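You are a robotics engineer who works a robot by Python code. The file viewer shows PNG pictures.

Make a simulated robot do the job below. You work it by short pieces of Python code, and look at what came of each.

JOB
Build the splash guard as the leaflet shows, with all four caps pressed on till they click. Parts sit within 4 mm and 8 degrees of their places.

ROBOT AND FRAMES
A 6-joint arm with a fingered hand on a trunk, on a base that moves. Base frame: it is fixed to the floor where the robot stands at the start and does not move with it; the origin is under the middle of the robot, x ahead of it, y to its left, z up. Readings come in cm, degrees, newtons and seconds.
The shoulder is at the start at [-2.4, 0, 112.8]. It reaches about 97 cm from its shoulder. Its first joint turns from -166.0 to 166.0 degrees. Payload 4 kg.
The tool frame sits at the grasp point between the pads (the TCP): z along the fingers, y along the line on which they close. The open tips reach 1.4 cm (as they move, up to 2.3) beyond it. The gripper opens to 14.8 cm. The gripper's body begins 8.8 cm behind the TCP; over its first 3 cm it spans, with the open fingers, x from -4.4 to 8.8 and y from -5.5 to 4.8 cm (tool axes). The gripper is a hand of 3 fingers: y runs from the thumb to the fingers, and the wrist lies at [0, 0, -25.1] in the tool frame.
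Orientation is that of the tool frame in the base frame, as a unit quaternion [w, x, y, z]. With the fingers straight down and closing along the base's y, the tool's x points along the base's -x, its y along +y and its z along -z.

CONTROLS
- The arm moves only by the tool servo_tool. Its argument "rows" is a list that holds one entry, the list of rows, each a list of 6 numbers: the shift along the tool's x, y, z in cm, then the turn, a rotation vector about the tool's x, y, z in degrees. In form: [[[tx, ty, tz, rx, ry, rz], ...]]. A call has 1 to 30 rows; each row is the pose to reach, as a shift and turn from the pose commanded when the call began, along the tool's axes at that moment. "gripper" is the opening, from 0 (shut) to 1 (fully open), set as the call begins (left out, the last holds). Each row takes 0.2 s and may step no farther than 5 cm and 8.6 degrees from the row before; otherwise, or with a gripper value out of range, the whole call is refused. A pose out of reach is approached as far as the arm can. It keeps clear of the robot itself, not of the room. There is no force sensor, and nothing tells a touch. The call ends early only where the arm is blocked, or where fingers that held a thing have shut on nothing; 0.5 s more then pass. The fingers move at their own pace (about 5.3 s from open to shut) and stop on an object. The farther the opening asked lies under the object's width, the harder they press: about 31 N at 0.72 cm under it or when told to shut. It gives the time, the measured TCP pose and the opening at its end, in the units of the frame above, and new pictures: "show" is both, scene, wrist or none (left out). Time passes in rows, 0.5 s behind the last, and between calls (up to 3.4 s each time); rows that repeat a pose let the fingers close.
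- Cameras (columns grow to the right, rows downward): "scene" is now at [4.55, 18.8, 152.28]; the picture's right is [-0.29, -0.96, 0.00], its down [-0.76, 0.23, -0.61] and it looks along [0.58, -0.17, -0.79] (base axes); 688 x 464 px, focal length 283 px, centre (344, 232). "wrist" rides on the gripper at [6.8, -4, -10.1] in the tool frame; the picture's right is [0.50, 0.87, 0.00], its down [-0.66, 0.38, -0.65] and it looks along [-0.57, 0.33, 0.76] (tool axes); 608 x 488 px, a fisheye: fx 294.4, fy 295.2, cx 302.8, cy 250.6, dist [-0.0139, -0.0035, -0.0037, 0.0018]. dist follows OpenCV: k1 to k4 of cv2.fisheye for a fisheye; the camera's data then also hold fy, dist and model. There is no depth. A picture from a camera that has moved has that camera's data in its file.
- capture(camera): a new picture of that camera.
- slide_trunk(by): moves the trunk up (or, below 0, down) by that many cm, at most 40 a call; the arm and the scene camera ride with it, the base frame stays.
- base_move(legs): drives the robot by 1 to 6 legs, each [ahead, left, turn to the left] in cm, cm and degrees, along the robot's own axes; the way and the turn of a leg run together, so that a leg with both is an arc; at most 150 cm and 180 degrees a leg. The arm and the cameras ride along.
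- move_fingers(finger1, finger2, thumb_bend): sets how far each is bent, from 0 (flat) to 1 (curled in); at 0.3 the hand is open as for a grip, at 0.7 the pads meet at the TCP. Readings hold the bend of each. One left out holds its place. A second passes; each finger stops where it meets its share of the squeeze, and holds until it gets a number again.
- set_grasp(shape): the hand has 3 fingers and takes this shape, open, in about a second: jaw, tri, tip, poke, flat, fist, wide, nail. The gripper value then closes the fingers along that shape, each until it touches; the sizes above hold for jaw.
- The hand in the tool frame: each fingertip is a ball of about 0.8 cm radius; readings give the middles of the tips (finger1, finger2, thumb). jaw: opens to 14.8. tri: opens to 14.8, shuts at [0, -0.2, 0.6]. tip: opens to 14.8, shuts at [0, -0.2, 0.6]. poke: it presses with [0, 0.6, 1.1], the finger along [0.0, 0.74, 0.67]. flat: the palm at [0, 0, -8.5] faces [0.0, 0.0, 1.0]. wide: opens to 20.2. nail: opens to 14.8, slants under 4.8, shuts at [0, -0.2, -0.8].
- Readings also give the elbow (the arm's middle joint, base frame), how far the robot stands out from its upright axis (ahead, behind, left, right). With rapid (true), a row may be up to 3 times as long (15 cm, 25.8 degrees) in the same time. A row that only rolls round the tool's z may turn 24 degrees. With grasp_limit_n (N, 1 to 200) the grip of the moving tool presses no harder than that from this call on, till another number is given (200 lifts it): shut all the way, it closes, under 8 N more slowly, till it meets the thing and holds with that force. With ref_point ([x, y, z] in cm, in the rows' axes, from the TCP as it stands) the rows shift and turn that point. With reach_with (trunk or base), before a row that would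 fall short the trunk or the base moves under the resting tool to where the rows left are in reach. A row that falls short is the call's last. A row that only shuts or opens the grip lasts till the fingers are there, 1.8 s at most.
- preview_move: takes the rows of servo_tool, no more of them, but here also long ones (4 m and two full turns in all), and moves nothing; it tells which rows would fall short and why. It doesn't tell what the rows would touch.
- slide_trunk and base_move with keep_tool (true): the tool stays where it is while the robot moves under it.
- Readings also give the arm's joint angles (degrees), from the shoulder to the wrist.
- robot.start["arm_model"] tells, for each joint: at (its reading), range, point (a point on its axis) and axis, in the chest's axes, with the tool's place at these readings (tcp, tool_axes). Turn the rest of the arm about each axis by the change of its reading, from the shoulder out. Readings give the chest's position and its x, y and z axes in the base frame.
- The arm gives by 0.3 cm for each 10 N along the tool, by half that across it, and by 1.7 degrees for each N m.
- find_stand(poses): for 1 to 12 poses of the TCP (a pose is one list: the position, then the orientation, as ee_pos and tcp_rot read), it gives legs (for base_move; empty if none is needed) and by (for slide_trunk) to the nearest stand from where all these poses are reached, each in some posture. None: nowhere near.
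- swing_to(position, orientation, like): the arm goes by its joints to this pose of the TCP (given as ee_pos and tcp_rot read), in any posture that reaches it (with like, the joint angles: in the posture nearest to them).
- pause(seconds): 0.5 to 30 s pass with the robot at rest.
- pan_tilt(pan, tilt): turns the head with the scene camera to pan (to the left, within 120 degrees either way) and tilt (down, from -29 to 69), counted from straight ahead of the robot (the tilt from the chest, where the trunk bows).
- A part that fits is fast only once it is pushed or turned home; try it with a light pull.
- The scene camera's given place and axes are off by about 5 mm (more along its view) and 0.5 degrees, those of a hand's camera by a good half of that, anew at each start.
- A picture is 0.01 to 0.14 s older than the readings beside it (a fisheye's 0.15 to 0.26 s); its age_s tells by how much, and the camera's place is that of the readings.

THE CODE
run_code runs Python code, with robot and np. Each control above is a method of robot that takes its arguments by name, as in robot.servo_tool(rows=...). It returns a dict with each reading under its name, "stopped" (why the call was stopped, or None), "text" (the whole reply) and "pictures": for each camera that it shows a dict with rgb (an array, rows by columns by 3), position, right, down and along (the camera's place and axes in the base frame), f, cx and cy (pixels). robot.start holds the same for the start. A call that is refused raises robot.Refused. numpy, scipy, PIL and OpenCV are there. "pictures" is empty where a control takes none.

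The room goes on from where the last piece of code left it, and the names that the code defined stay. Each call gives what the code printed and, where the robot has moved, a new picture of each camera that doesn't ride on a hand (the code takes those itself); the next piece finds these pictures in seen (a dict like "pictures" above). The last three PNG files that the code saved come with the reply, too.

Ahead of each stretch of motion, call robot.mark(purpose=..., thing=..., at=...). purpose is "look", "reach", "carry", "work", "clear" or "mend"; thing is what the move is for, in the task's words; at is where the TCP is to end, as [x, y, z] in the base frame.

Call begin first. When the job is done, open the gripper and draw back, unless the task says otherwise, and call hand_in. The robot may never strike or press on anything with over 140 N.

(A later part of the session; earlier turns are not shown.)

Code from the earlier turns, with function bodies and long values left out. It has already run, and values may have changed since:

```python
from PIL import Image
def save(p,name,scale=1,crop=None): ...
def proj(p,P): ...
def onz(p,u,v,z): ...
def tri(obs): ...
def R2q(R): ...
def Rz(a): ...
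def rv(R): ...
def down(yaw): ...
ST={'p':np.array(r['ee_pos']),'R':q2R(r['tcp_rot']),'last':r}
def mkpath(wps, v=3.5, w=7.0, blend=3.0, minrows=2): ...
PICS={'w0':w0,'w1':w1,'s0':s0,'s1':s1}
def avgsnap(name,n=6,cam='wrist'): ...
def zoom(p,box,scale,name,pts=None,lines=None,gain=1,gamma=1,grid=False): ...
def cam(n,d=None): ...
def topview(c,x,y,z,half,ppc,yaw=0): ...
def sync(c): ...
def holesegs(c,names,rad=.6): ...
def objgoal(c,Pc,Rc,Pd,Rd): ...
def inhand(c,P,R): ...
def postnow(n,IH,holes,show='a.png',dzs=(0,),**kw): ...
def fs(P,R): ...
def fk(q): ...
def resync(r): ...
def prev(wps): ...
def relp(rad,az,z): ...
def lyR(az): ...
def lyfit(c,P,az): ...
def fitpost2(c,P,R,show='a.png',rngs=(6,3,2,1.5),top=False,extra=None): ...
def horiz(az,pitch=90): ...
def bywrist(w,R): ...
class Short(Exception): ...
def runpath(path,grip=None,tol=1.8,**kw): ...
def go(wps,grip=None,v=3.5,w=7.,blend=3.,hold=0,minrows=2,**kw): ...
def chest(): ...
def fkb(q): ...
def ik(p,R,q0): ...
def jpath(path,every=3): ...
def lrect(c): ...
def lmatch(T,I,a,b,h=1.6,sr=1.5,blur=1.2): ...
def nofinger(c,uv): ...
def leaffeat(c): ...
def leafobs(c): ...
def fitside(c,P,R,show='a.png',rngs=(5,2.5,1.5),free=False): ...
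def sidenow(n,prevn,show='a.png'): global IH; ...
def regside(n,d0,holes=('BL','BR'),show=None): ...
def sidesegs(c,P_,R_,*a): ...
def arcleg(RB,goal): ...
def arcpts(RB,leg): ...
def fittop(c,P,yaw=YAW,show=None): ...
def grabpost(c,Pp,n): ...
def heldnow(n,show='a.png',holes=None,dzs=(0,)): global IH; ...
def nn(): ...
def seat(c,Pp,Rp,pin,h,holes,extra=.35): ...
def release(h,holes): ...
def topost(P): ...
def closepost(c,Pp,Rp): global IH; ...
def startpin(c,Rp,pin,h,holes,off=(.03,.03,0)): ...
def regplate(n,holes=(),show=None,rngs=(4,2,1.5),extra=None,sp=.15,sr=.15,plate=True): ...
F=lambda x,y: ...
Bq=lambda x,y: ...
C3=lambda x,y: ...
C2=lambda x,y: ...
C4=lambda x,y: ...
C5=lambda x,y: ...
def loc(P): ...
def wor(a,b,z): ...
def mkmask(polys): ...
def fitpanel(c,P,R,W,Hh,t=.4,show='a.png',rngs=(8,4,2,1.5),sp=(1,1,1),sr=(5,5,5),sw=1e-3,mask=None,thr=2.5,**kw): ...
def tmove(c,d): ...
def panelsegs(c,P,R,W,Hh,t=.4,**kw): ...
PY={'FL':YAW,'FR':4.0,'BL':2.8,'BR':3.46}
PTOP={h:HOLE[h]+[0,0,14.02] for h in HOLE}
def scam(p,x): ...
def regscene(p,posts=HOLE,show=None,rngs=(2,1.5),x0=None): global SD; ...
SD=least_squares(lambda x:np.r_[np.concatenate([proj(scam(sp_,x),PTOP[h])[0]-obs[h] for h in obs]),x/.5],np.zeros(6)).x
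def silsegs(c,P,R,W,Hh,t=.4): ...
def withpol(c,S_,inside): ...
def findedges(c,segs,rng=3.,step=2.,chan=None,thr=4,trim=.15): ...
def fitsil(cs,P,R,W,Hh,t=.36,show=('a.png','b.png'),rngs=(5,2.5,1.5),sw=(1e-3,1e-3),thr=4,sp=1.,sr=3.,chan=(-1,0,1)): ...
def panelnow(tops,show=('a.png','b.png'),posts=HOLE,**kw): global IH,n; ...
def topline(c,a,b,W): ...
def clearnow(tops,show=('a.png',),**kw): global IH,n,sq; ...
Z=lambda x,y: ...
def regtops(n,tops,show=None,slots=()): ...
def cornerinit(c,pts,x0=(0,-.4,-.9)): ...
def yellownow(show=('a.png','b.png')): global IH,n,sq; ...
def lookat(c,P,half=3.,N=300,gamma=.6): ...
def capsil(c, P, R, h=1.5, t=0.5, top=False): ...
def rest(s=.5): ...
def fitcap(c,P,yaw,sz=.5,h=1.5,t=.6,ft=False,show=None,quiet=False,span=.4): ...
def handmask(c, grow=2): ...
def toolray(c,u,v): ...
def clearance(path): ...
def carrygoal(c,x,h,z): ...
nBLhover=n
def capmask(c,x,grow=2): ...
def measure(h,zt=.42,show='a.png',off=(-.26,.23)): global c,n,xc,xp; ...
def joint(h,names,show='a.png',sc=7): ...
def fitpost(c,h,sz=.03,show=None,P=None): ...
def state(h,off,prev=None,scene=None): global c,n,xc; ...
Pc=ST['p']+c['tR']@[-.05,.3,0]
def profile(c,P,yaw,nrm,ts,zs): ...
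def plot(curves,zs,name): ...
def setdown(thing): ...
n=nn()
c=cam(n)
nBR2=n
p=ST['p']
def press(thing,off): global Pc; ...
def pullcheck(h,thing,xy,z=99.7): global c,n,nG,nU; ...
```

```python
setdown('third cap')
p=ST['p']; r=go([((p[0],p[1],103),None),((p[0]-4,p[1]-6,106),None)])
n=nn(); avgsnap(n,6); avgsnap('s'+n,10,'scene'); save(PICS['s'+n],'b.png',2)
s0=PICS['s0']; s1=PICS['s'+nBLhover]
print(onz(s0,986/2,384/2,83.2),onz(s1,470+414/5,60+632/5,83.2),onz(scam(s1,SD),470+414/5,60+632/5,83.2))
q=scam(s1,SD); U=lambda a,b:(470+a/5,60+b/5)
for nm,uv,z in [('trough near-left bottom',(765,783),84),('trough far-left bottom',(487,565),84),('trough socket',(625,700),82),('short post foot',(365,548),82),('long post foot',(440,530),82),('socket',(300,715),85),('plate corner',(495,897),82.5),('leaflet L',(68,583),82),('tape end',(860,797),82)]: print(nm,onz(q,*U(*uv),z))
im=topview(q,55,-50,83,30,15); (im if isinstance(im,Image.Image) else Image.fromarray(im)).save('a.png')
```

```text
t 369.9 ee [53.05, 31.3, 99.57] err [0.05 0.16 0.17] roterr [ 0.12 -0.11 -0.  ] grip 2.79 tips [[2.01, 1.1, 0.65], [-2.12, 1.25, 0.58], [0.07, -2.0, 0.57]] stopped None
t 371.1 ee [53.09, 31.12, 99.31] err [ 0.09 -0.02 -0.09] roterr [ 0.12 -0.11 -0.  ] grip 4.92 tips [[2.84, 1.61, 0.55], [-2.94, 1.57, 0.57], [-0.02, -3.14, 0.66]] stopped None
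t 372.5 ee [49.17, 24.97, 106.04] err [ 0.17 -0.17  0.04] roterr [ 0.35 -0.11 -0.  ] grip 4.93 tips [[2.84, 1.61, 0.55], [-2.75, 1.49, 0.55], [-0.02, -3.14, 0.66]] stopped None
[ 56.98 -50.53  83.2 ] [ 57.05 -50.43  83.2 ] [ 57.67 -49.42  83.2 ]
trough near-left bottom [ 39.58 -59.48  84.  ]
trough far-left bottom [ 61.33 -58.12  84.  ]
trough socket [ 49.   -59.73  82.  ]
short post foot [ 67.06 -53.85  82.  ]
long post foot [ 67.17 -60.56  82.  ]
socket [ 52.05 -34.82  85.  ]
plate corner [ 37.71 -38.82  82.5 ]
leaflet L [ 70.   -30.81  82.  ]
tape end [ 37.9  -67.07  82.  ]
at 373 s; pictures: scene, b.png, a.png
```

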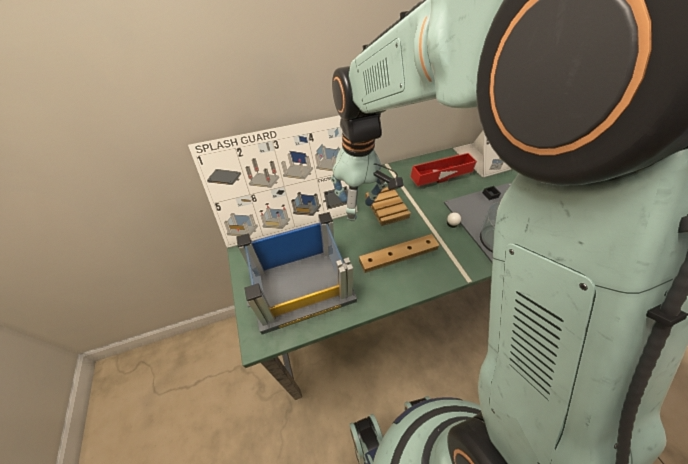

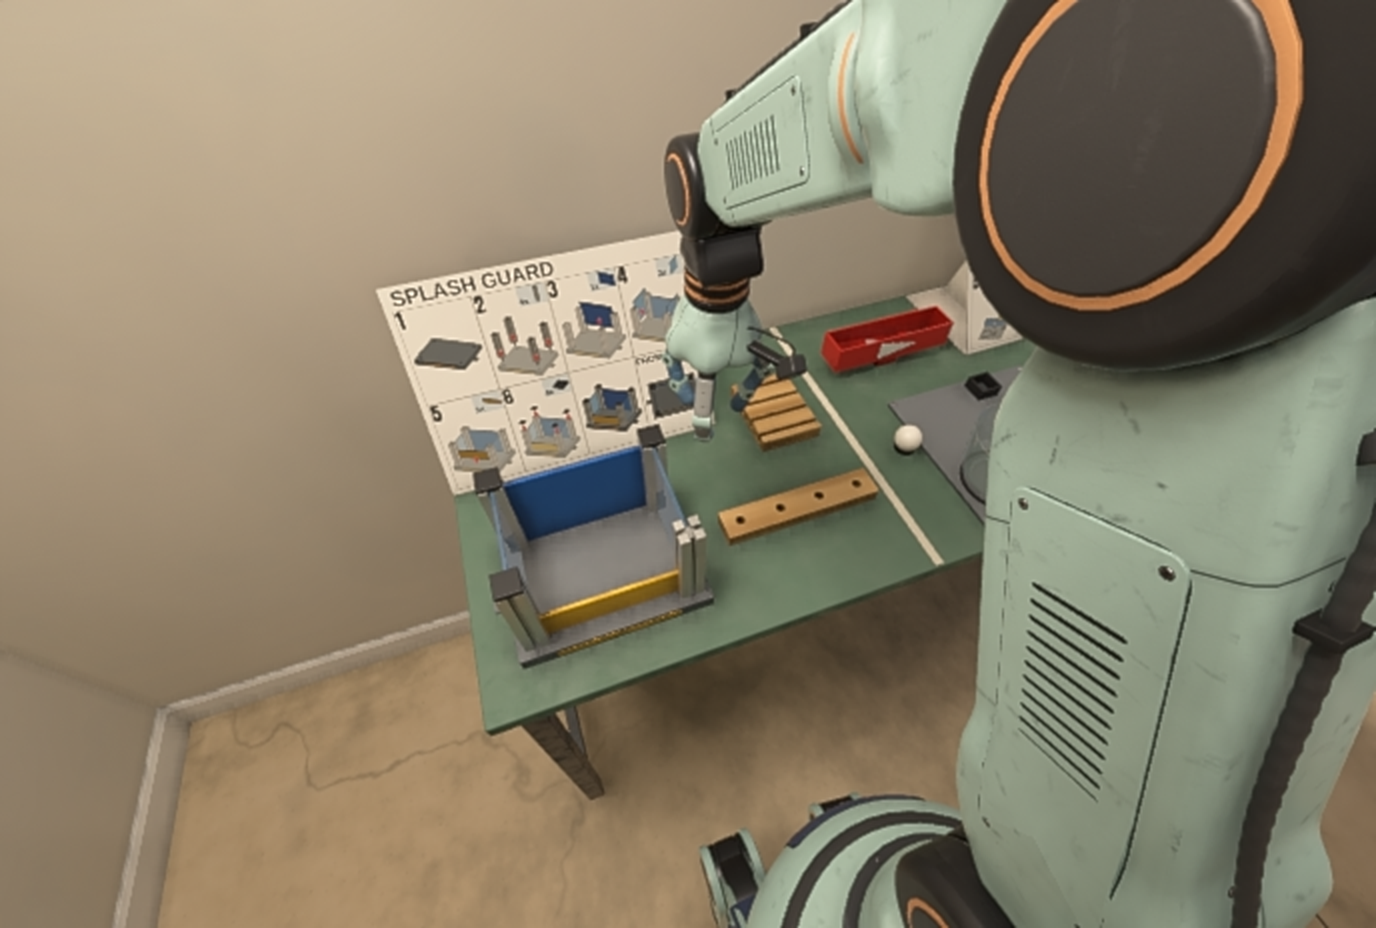

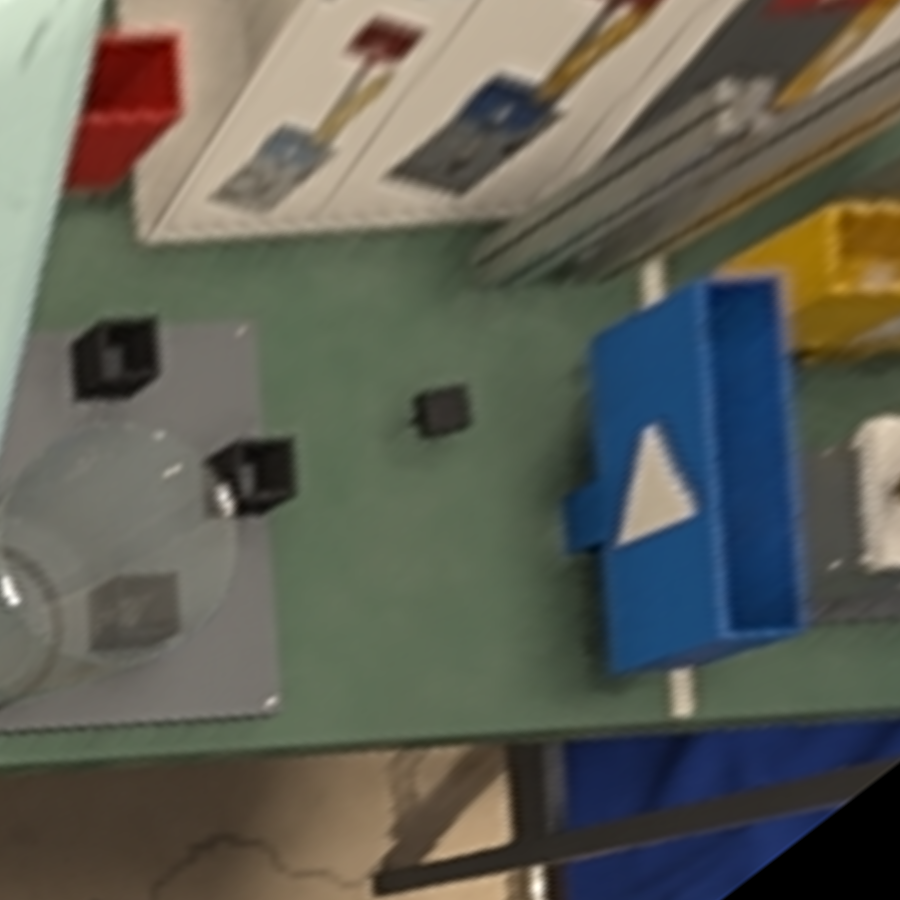

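```python
P_=lambda p,R:[*map(float,p),*map(float,R2q(R))]
for yw in (8,-82):
    print(robot.find_stand(poses=[P_((57.5,-50,83.6),down(yw)),P_((55,-46,102),down(yw)),P_((39.2,30.3,103),down(yw-4)),P_((39.2,30.3,98.8),down(yw-4))])['text'])
s=np.array([8,-34,0.])
for nm,P in [('c4',(57.5,-50,83.6)),('c4up',(57.5,-50,100)),('FR',(39.3,30.5,99))]:
    q=np.array(ST['last']['joint angles'],float)
    for t in np.linspace(0,1,16)[1:]: q,e=ik(ST['p']*(1-t)+t*(np.array(P)-s),down(5),q)
    print('  ',nm,q[[0,1,3,4,5,6]].round(0),round(e,2))
q=scam(s1,SD)
zoom(s0,(455,140,530,215),8,'a.png')
```

```text
legs: [[15.0, -30.0, 0.0]]
by: 0.0
legs: [[15.0, -30.0, 0.0]]
by: 0.0
   c4 [  38.   52.   76.    6.   47. -137.] 0.0
   c4up [  39.   38.   73.    5.   64. -136.] 0.0
   FR [-56.  28.  96.  -8.  52. -34.] 0.0
at 373 s; pictures: scene, a.png
```

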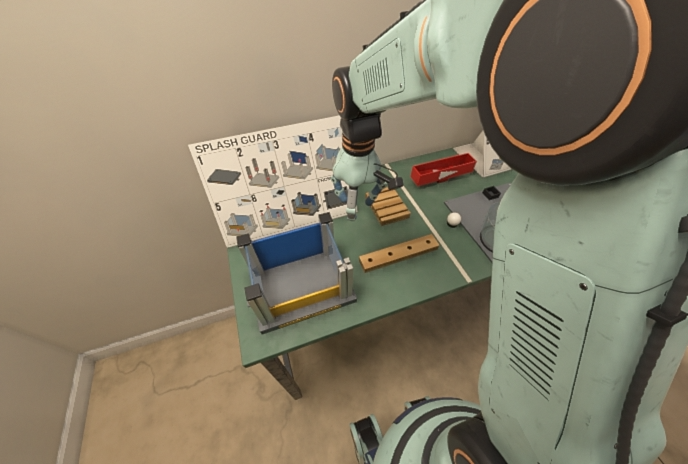

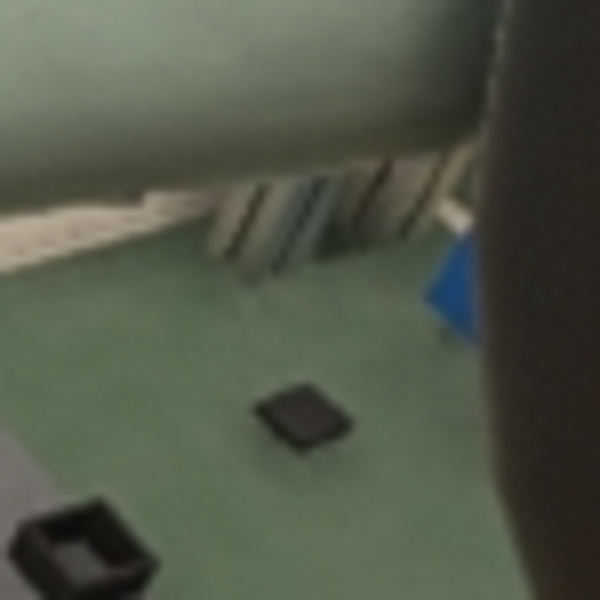

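```python
robot.mark(purpose="reach",thing="fourth cap",at=[57.5,-50.,83.6])
r=robot.base_move(legs=[[9,-34,0]]); resync(r); print(r['text'])
R4=down(8); print(prev([((56.5,-42,101),R4),((56.5,-47,94),R4),((57.5,-50,83.5),R4),((55,-45,104),R4),((39.2,30.3,103),R4),((39.2,30.3,98.8),R4)])['text'])
assert not r['stopped']
r=go([((56.5,-42,102),R4),((56.5,-47,94),R4)],blend=5); rest()
n=nn(); avgsnap(n,8); c=cam(n); c['mask']=handmask(c); save(c,'b.png',2); n4a=n
avgsnap('s'+n,10,'scene'); save(PICS['s'+n],'a.png',2)
```

```text
time_s: 376.1
ee_pos: [58.16, -8.76, 105.94]
tcp_rot: [0.0, -0.023, 1.0, 0.002]
grip_width: 4.93
shape: jaw
bend: [0.57, 0.57, 0.56]
fingertips: [[2.84, 1.61, 0.55], [-2.75, 1.49, 0.55], [-0.02, -3.14, 0.66]]
joint angles: [-4.0, 13.8, 0.0, 101.2, -0.4, 57.4, -88.1]
elbow: [27.09, -10.97, 146.44]
trunk travel left (down, up): [-27.8, 3.9]
robot x, y, heading: [12.32, -12.17, 0.4]
stands out: [52.3, 27.6, 35.2, 26.0]
chest position: [7.14, -12.39, 113.35]
chest axes: [[0.9916, 0.0044, -0.1294], [-0.0045, 1.0, -0.0005], [0.1294, 0.0011, 0.9916]]
head pan, tilt: [-16.7, 52.6]
every row is in reach
fingertips at the last pose, as now bent (base frame): [[36.3, 31.4, 98.2], [41.8, 32.2, 98.2], [39.7, 27.0, 98.2]]
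t 380.2 ee [56.45, -47.05, 94.02] err [-0.05 -0.05  0.02] roterr [0.   0.   0.15] grip 4.93 tips [[2.84, 1.61, 0.55], [-2.75, 1.49, 0.55], [-0.02, -3.14, 0.66]] stopped None
t 380.7 ee [56.45, -47.05, 94.01] err [-0.05 -0.05  0.01] roterr [0.   0.   0.15] grip 4.93 tips [[2.84, 1.61, 0.55], [-2.75, 1.49, 0.55], [-0.02, -3.14, 0.66]] stopped None
at 381 s; pictures: scene, b.png, a.png
```

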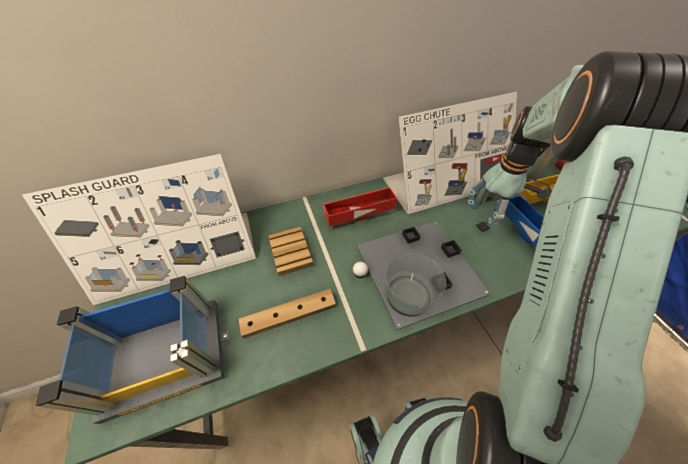

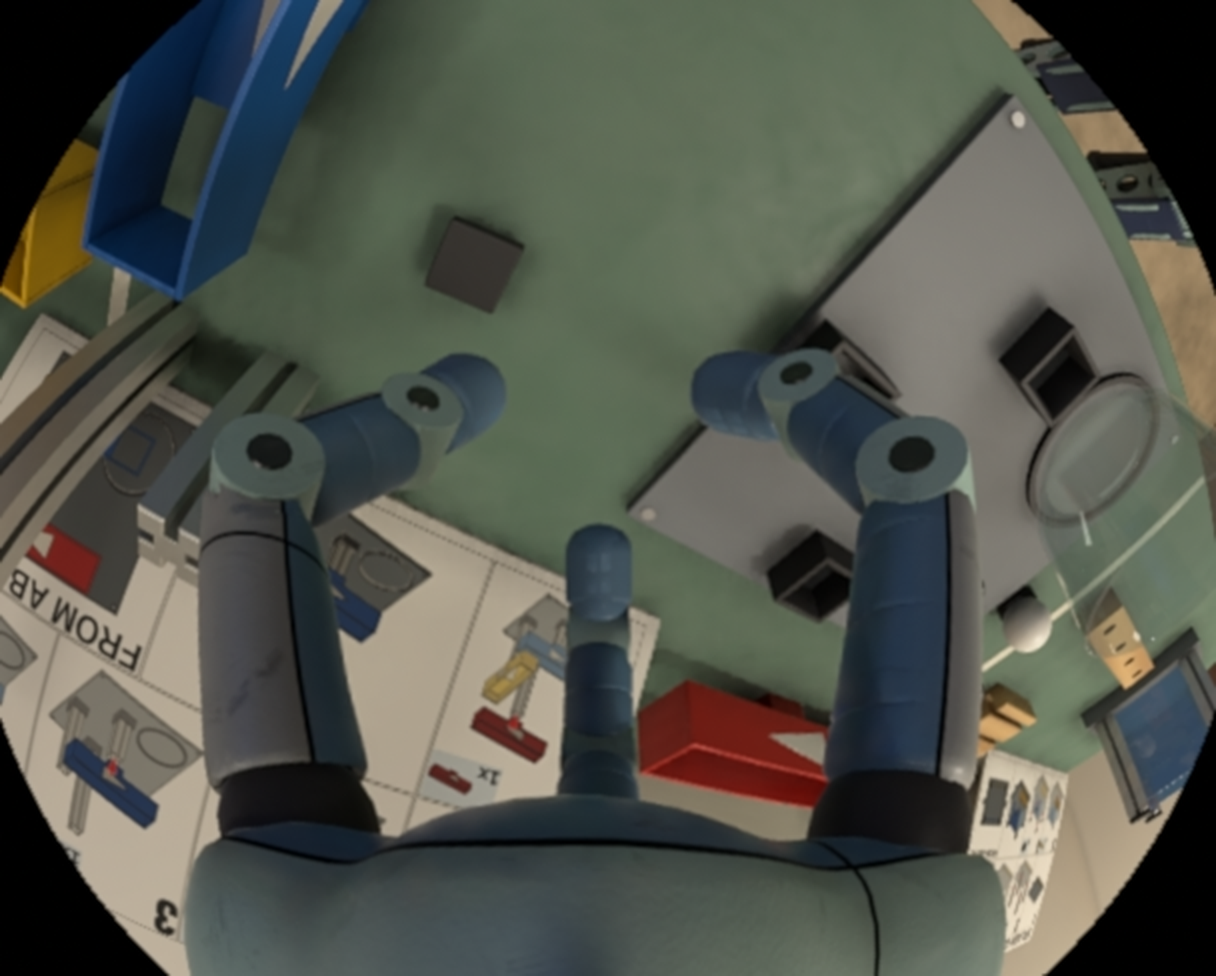

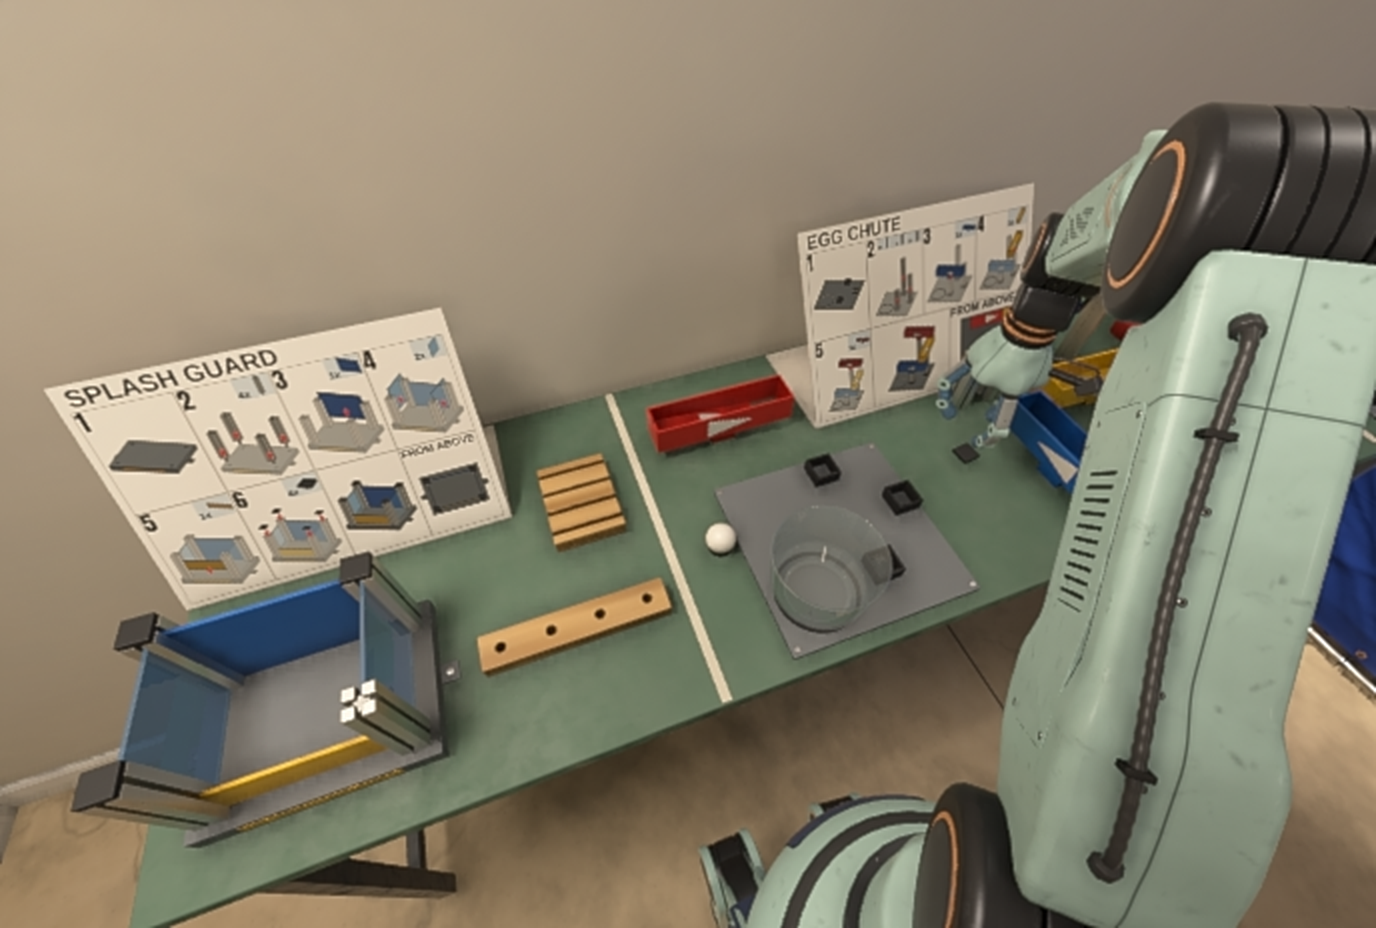

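```python
P=onz(c,475/2,266/2,83.05); x4=fitcap(c,P,8,sz=1)
q=scam(s1,SD)
for nm,w,s in [('trough top far-left',(180/2,298/2),U(530,512)),('trough bottom far-left',(247/2,254/2),U(487,562)),('trough top far-right',(84/2,245/2),U(583,498))]:
    try: print(nm,tri([(c,*w),(q,*s)]))
    except Exception as e: print(nm,[onz(c,*w,z) for z in (84,86,88,90)],[onz(q,*s,z) for z in (84,86,88,90)])
print('short post',onz(c,272/2,350/2,82),onz(c,320/2,373/2,82),'long',onz(c,197/2,325/2,82))
```

```text
cap [ 58.48 -51.63  83.03  10.17   0.6 ] rms 0.23 in tool [-1.34 -4.82 10.93]
trough top far-left (array([ 62.93, -60.56,  87.36]), array([0.39, 0.39]))
trough bottom far-left (array([ 63.01, -60.46,  82.62]), array([0.26, 0.26]))
trough top far-right (array([ 64.04, -66.95,  86.31]), array([0.41, 0.41]))
short post [ 67.42 -57.72  82.  ] [ 67.13 -55.05  82.  ] long [ 68.48 -62.06  82.  ]
at 381 s; pictures: none, as the robot has not moved
```

```python
R4=down(x4[3]); T4=np.r_[x4[:2],85.6]-R4@[-.1,.25,0]
robot.mark(purpose="reach",thing="fourth cap",at=[float(T4[0]),float(T4[1]),83.6])
r=go([((T4[0]-.2,T4[1]+.6,88.5),R4),(T4,R4)],v=2.5); rest()
n=nn(); avgsnap(n,8); c=cam(n); c['mask']=handmask(c); save(c,'b.png',2)
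x4=fitcap(c,x4[:3],x4[3],sz=1)
```

```text
t 382.3 ee [58.38, -52.08, 85.71] err [-0.04 -0.19  0.11] roterr [ 0.13 -0.22 -0.07] grip 4.93 tips [[2.84, 1.61, 0.55], [-2.75, 1.49, 0.55], [-0.02, -3.14, 0.66]] stopped None
t 382.8 ee [58.37, -52.06, 85.73] err [-0.05 -0.17  0.13] roterr [ 0.13 -0.22 -0.07] grip 4.93 tips [[2.84, 1.61, 0.55], [-2.75, 1.49, 0.55], [-0.02, -3.14, 0.66]] stopped None
cap [ 58.53 -51.59  82.99  10.11   0.6 ] rms 0.25 in tool [-0.23  0.45  2.71]
at 383 s; pictures: scene, b.png
```

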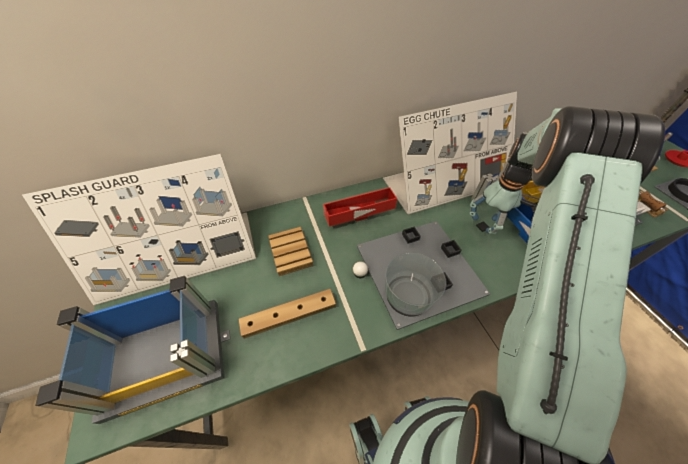

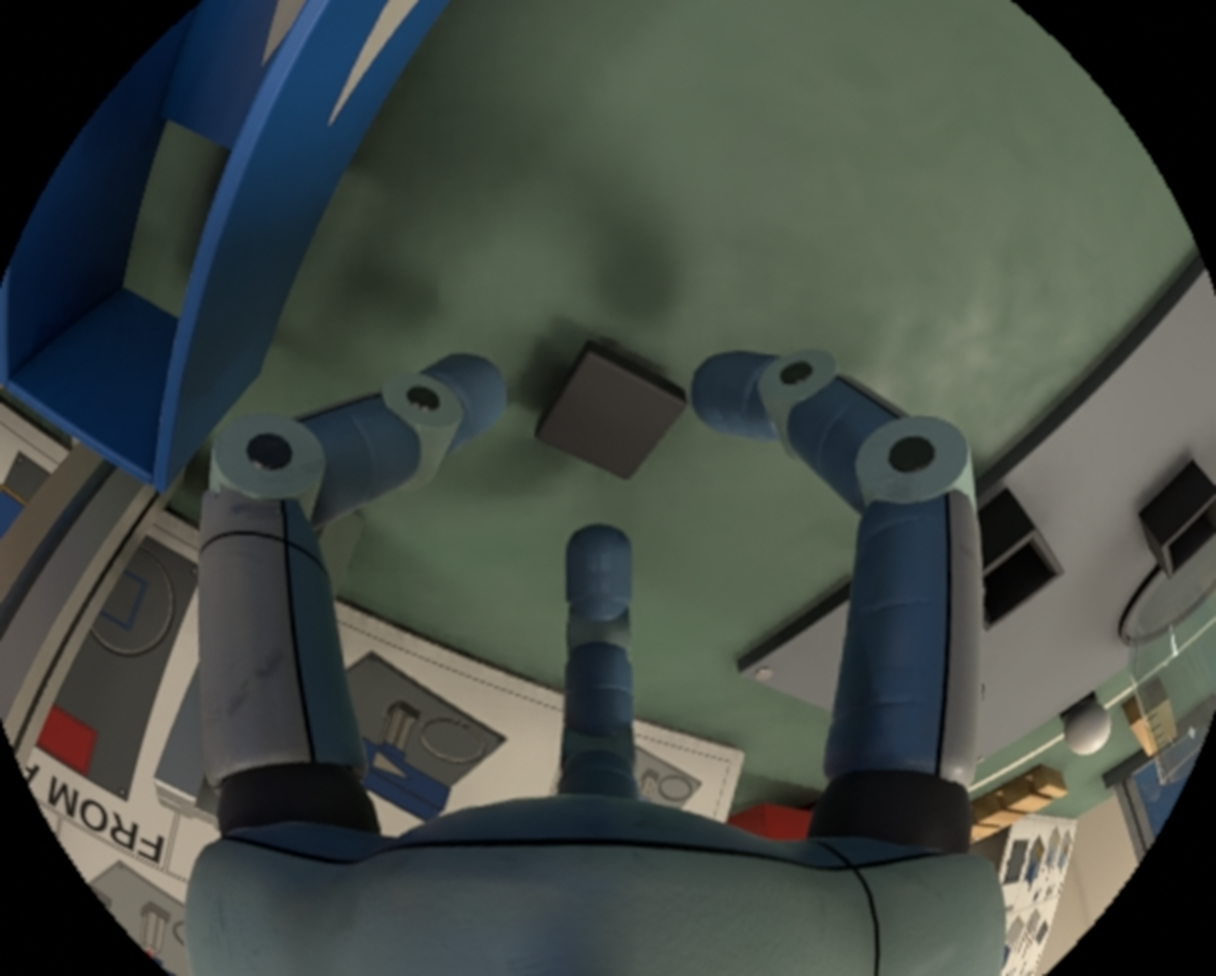

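```python
Pt,e=tri([(cam(n4a),90,149),(c,81,244)]); print(Pt,e); rim=onz(c,232/2,150/2,Pt[2]+.6); print(rim)
kn=c['tp']+c['tR']@[0,-6.9,-4]; print('knuckle',kn); assert kn[1]-max(Pt[1],rim[1])>.8
r=go([(tmove(c,[0,.08,2.2]),None)],v=.8)
r=go([(ST['p'],None)],grip=0,minrows=1,grasp_limit_n=8); rest()
n=nn(); avgsnap(n,6); c=cam(n); c['mask']=handmask(c)
x4=fitcap(c,c['tp']+c['tR']@[-.25,.38,.55],x4[3],sz=.3,span=.15,show='a.png'); o4=c['tR'].T@(x4[:3]-c['tp'])
```

```text
[ 62.41 -60.01  88.67] [0.04 0.04]
[ 55.21 -60.43  89.27]
knuckle [ 59.56 -58.87  89.7 ]
t 384.0 ee [58.41, -52.02, 83.58] err [-0.01 -0.21  0.18] roterr [ 0.13 -0.22 -0.07] grip 4.93 tips [[2.84, 1.61, 0.55], [-2.75, 1.49, 0.55], [-0.02, -3.14, 0.66]] stopped None
t 385.8 ee [58.4, -52.02, 83.59] err [-0.02 -0.21  0.19] roterr [ 0.13 -0.22 -0.07] grip 2.84 tips [[2.09, 1.1, 0.46], [-2.14, 1.04, 0.5], [-0.01, -1.58, 0.39]] stopped None
t 386.3 ee [58.4, -52.02, 83.59] err [-0.02 -0.21  0.19] roterr [ 0.13 -0.22 -0.07] grip 2.84 tips [[2.09, 1.1, 0.46], [-2.08, 0.95, 0.45], [-0.01, -1.58, 0.39]] stopped None
cap [ 58.57 -51.4   83.13   9.65   0.6 ] rms 0.26 in tool [-0.24  0.6   0.44]
at 386 s; pictures: scene, a.png
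```

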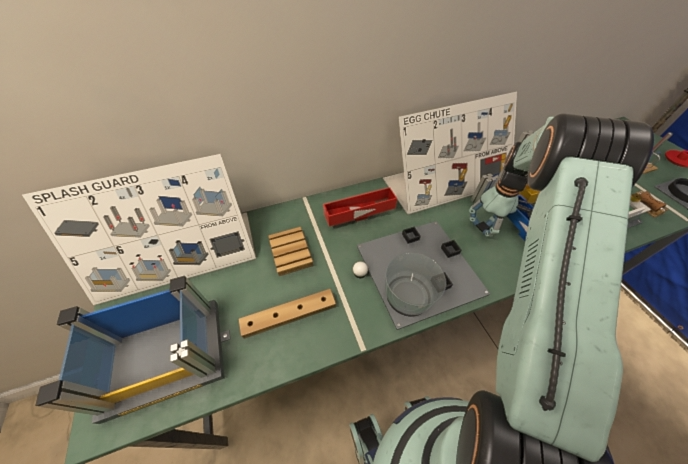

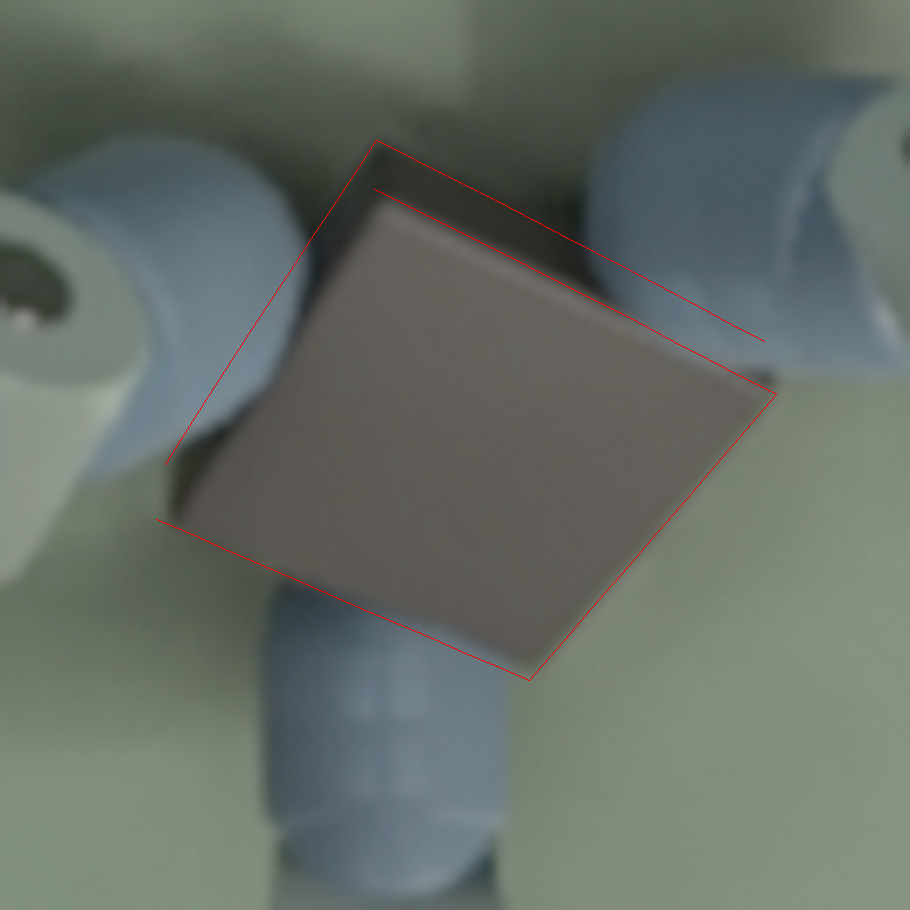

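```python
print(onz(PICS['s'+n4a],358.5/2,701/2,98),onz(PICS['sw157'],225+836/7,205+420/7,98))
T,R=carrygoal(c,x4,'FR',103.); p=ST['p']
robot.mark(purpose="carry",thing="fourth cap",at=[float(T[0]),float(T[1]),99.3])
path=mkpath([(p+[-.3,.8,13],None),((53,-36,104.5),None),((T[0]+1,T[1]-5,104.5),R),(T,R)],blend=6,v=4.); path=[(p+[0,0,.6],ST['R'])]+path; print(len(path),clearance(path))
r=runpath(path); rest()
n=nn(); avgsnap(n,8); c=cam(n); save(c,'b.png',2)
measure('FR',zt=.48,off=o4[:2]); nFRh=n
```

```text
[38.96 31.34 98.  ] [38.68 31.16 98.  ]
27 [9.  9.  9.  9.  9.  9.  9.  9.  9.  9.  9.  9.  9.  9.  9.  9.  9.  9.  9.  9.  9.  9.  9.  9.  9.  9.  8.8]
t 392.2 ee [39.15, 29.94, 102.96] err [ 0.06  0.09 -0.04] roterr [-0.    0.11  0.18] grip 2.75 tips [[2.09, 1.1, 0.46], [-2.08, 0.95, 0.45], [-0.05, -1.67, 0.51]] stopped None
t 392.7 ee [39.16, 29.93, 102.95] err [ 0.07  0.08 -0.05] roterr [0.11 0.12 0.18] grip 2.75 tips [[2.09, 1.1, 0.46], [-2.08, 0.95, 0.45], [-0.05, -1.67, 0.51]] stopped None
cap [ 39.32  30.54 102.4    4.89   0.6 ] rms 0.33 in tool [-0.23  0.57  0.47]
cap [ 39.32  30.55 102.39   4.95   0.6 ] rms 0.33 in tool [-0.23  0.58  0.48]
post [39.38 30.65 98.01  4.19] rms 0.33 vs map [0.1  0.18 0.01]
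post-cap [ 0.06  0.11 -4.38 -0.76]
at 393 s; pictures: scene, b.png, a.png
```

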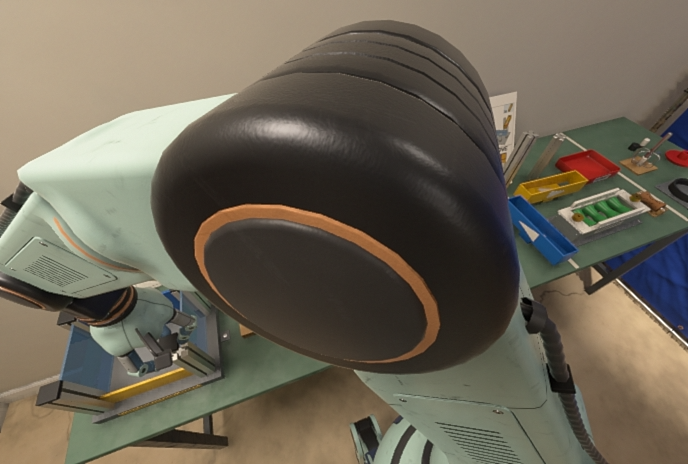

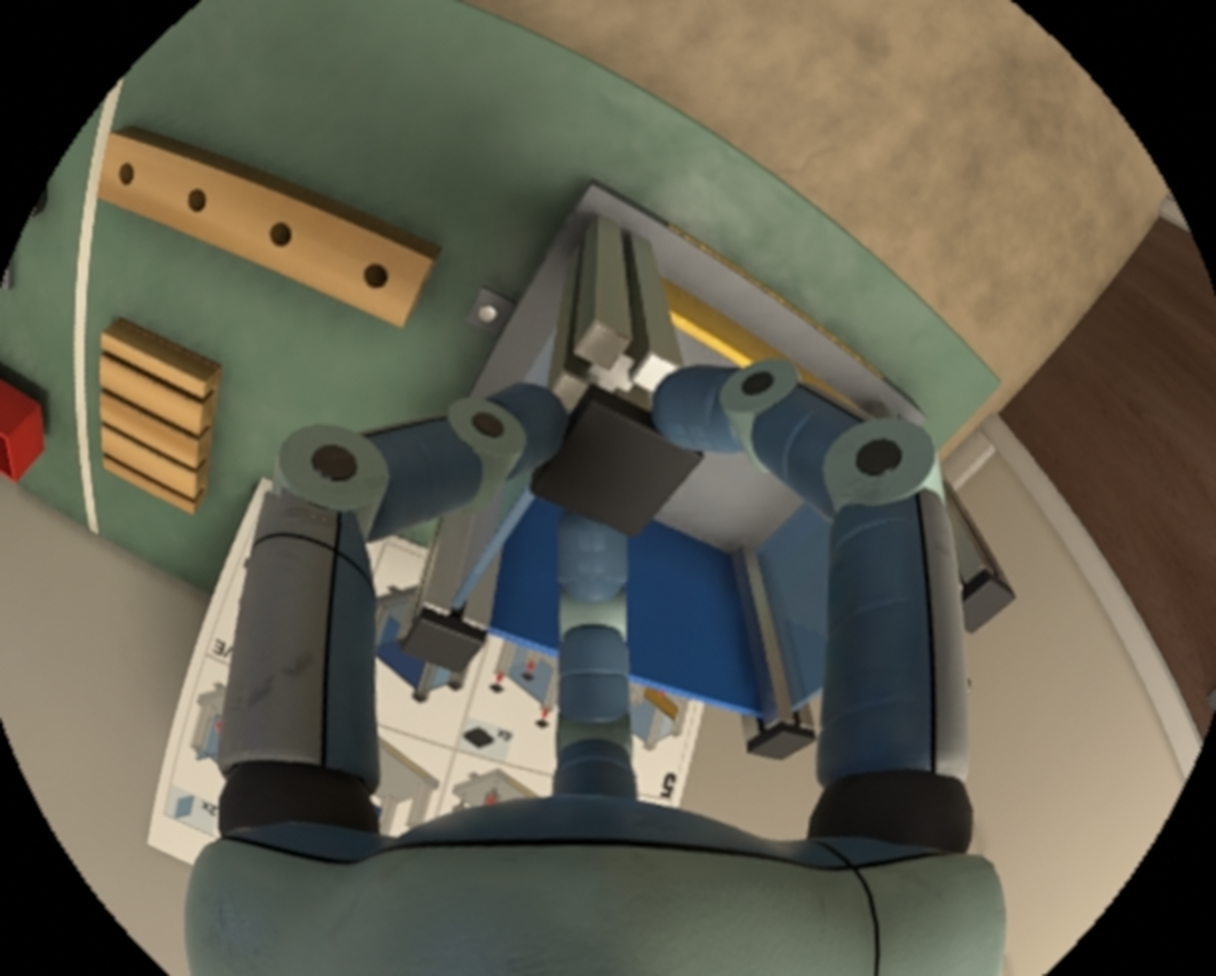

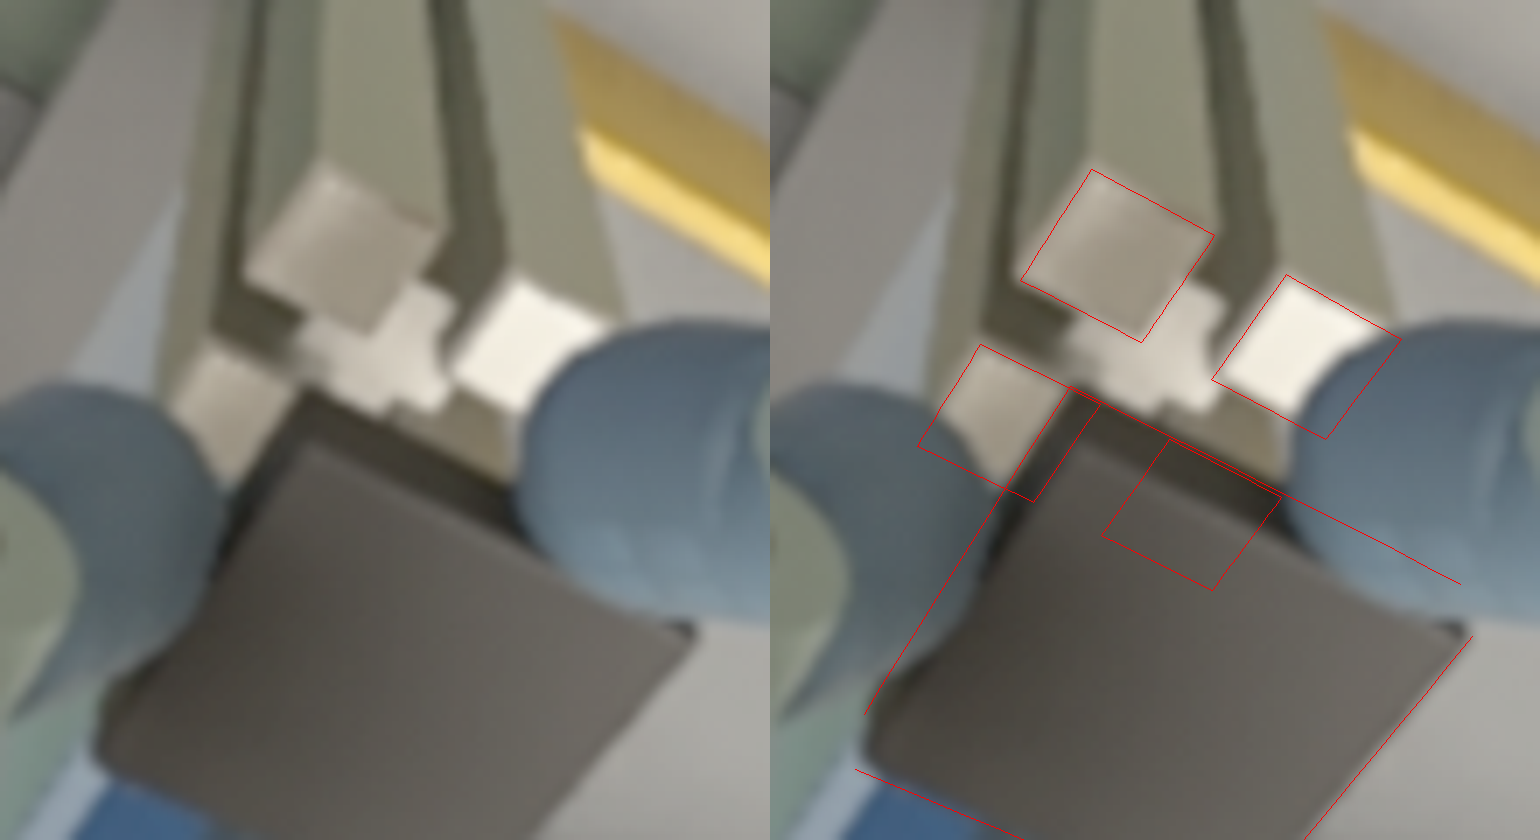

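```python
r=go([(ST['p']+[.05,.08,-2.85],Rz(-.5)@ST['R'])],v=1.0); rest()
measure('FR',zt=.48,off=(-.23,.58)); nFR2=n
Image.fromarray(np.hstack([lookat(c,PTOP[h]+[0,0,.3],half=3,N=500,gamma=.7) for h in('FL','BL','BR')])).save('b.png')
```

```text
t 394.1 ee [39.15, 29.98, 100.19] err [0.01 0.05 0.04] roterr [0.11 0.12 0.1 ] grip 2.72 tips [[2.07, 1.03, 0.55], [-2.08, 0.95, 0.45], [-0.05, -1.67, 0.51]] stopped None
t 394.6 ee [39.16, 29.96, 100.2] err [0.02 0.03 0.05] roterr [0.11 0.12 0.1 ] grip 2.72 tips [[2.07, 1.03, 0.55], [-2.08, 0.95, 0.45], [-0.05, -1.67, 0.51]] stopped None
cap [39.48 30.68 99.36  5.71  0.6 ] rms 0.31 in tool [-0.38  0.75  0.8 ]
cap [39.33 30.49 99.69  5.95  0.6 ] rms 0.30 in tool [-0.21  0.57  0.48]
post [39.43 30.61 98.    4.19] rms 0.23 vs map [0.15 0.14 0.  ]
post-cap [ 0.11  0.12 -1.68 -1.76]
at 395 s; pictures: scene, a.png, b.png
```

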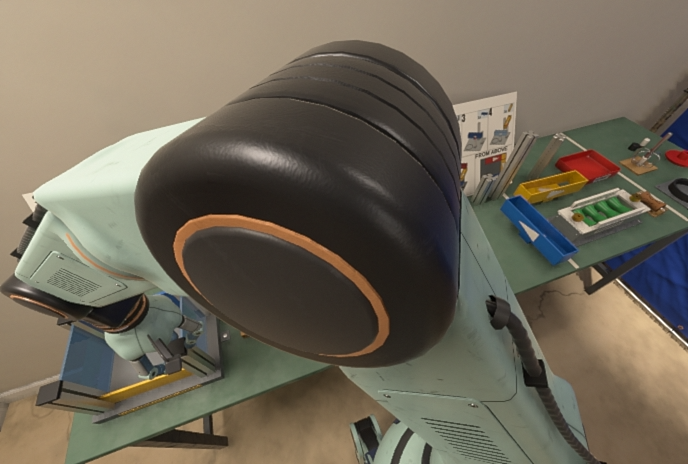

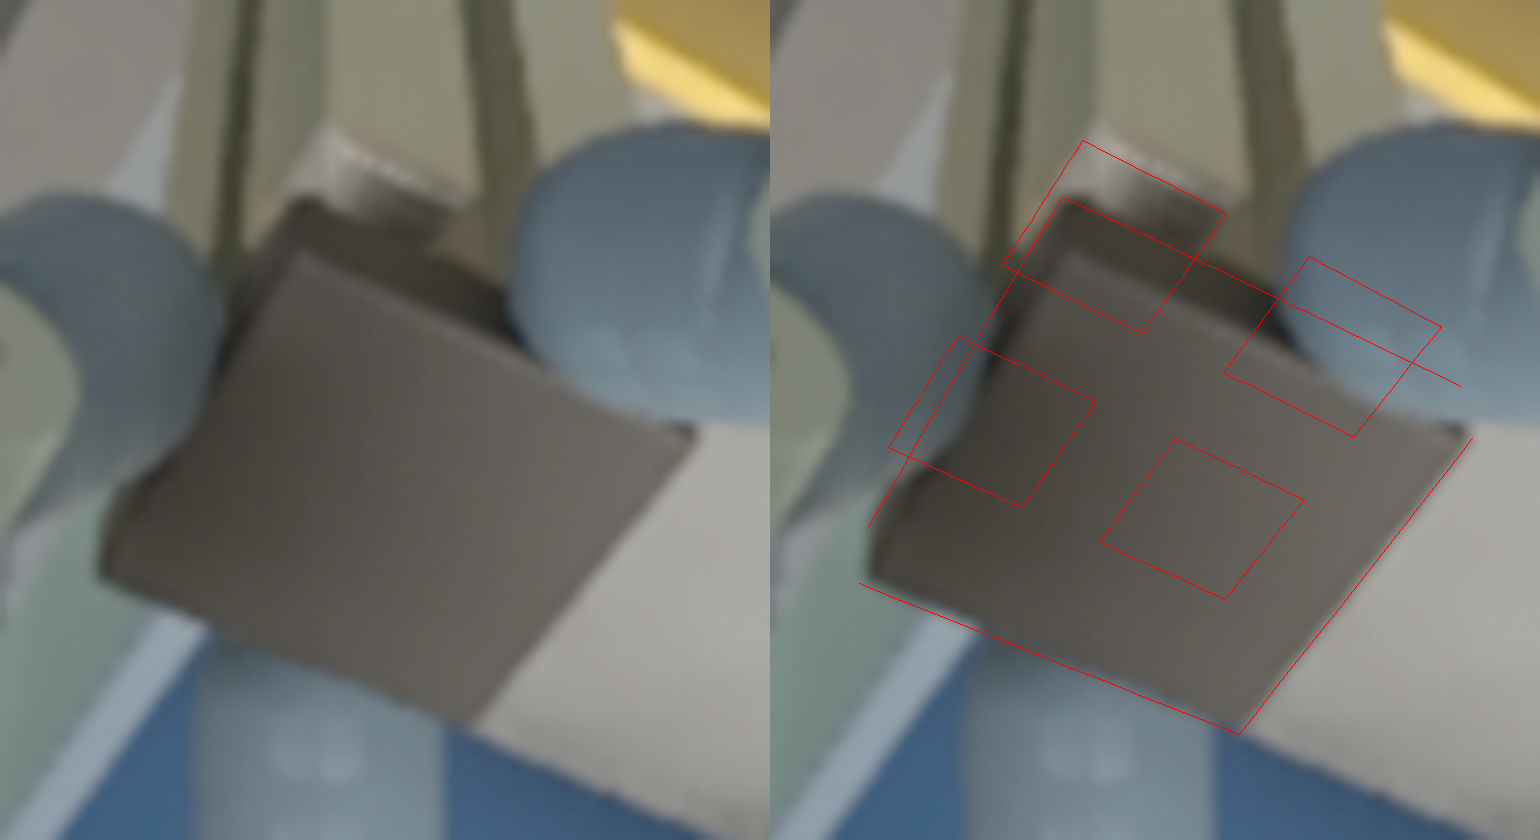

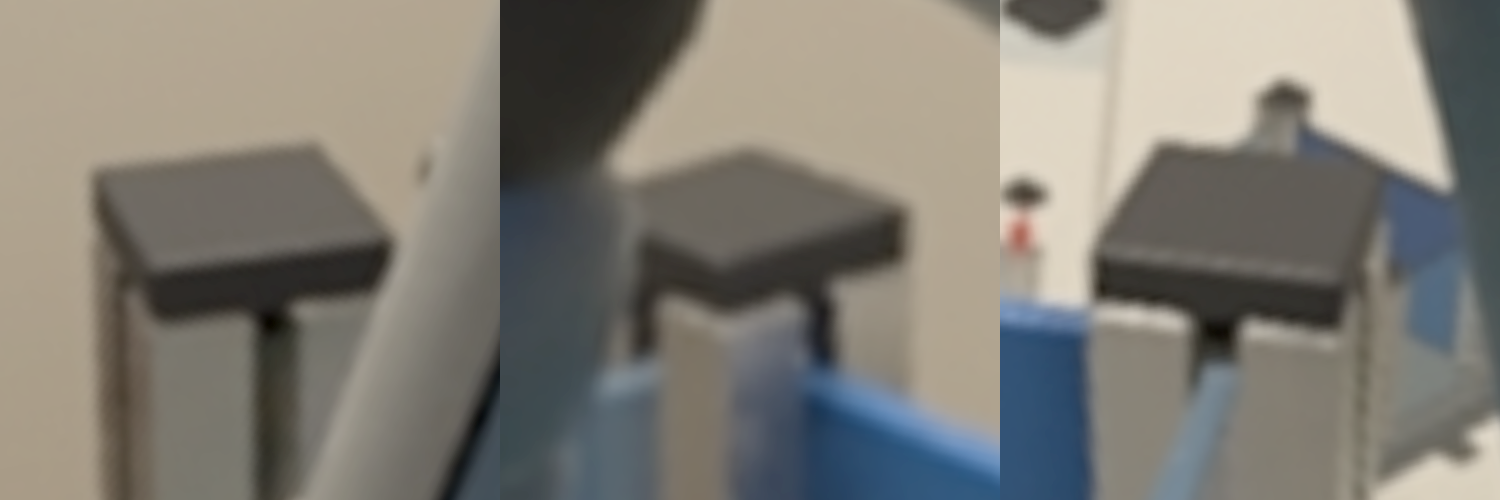

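```python
p=ST['p']; R=Rz(-1.)@ST['R']; r=go([(p+[.02,.12,-.25],R),(p+[.02,.12,-1.1],R)],v=.3,blend=.1); rest()
nFR3=state('FR',[-.25,.6,.5],nFR2)
```

```text
t 395.9 ee [39.12, 29.94, 99.23] err [-0.04 -0.11  0.18] roterr [0.11 0.   0.41] grip 2.72 tips [[2.09, 1.12, 0.45], [-2.08, 0.95, 0.45], [-0.05, -1.67, 0.51]] stopped None
t 396.4 ee [39.12, 29.94, 99.23] err [-0.04 -0.11  0.18] roterr [0.11 0.   0.41] grip 2.72 tips [[2.09, 1.12, 0.45], [-2.08, 0.95, 0.45], [-0.05, -1.67, 0.51]] stopped None
reg [ 0.   -0.04 -0.03 -0.02  0.01 -0.02] leaf 2 rms 0.00 tcp [39.11 29.87 99.17]
cap [39.4  30.64 98.44  3.01  0.6 ] rms 0.36 in tool [-0.33  0.75  0.73]
cap-map [0.12 0.17 0.44]
at 396 s; pictures: scene, a.png
```

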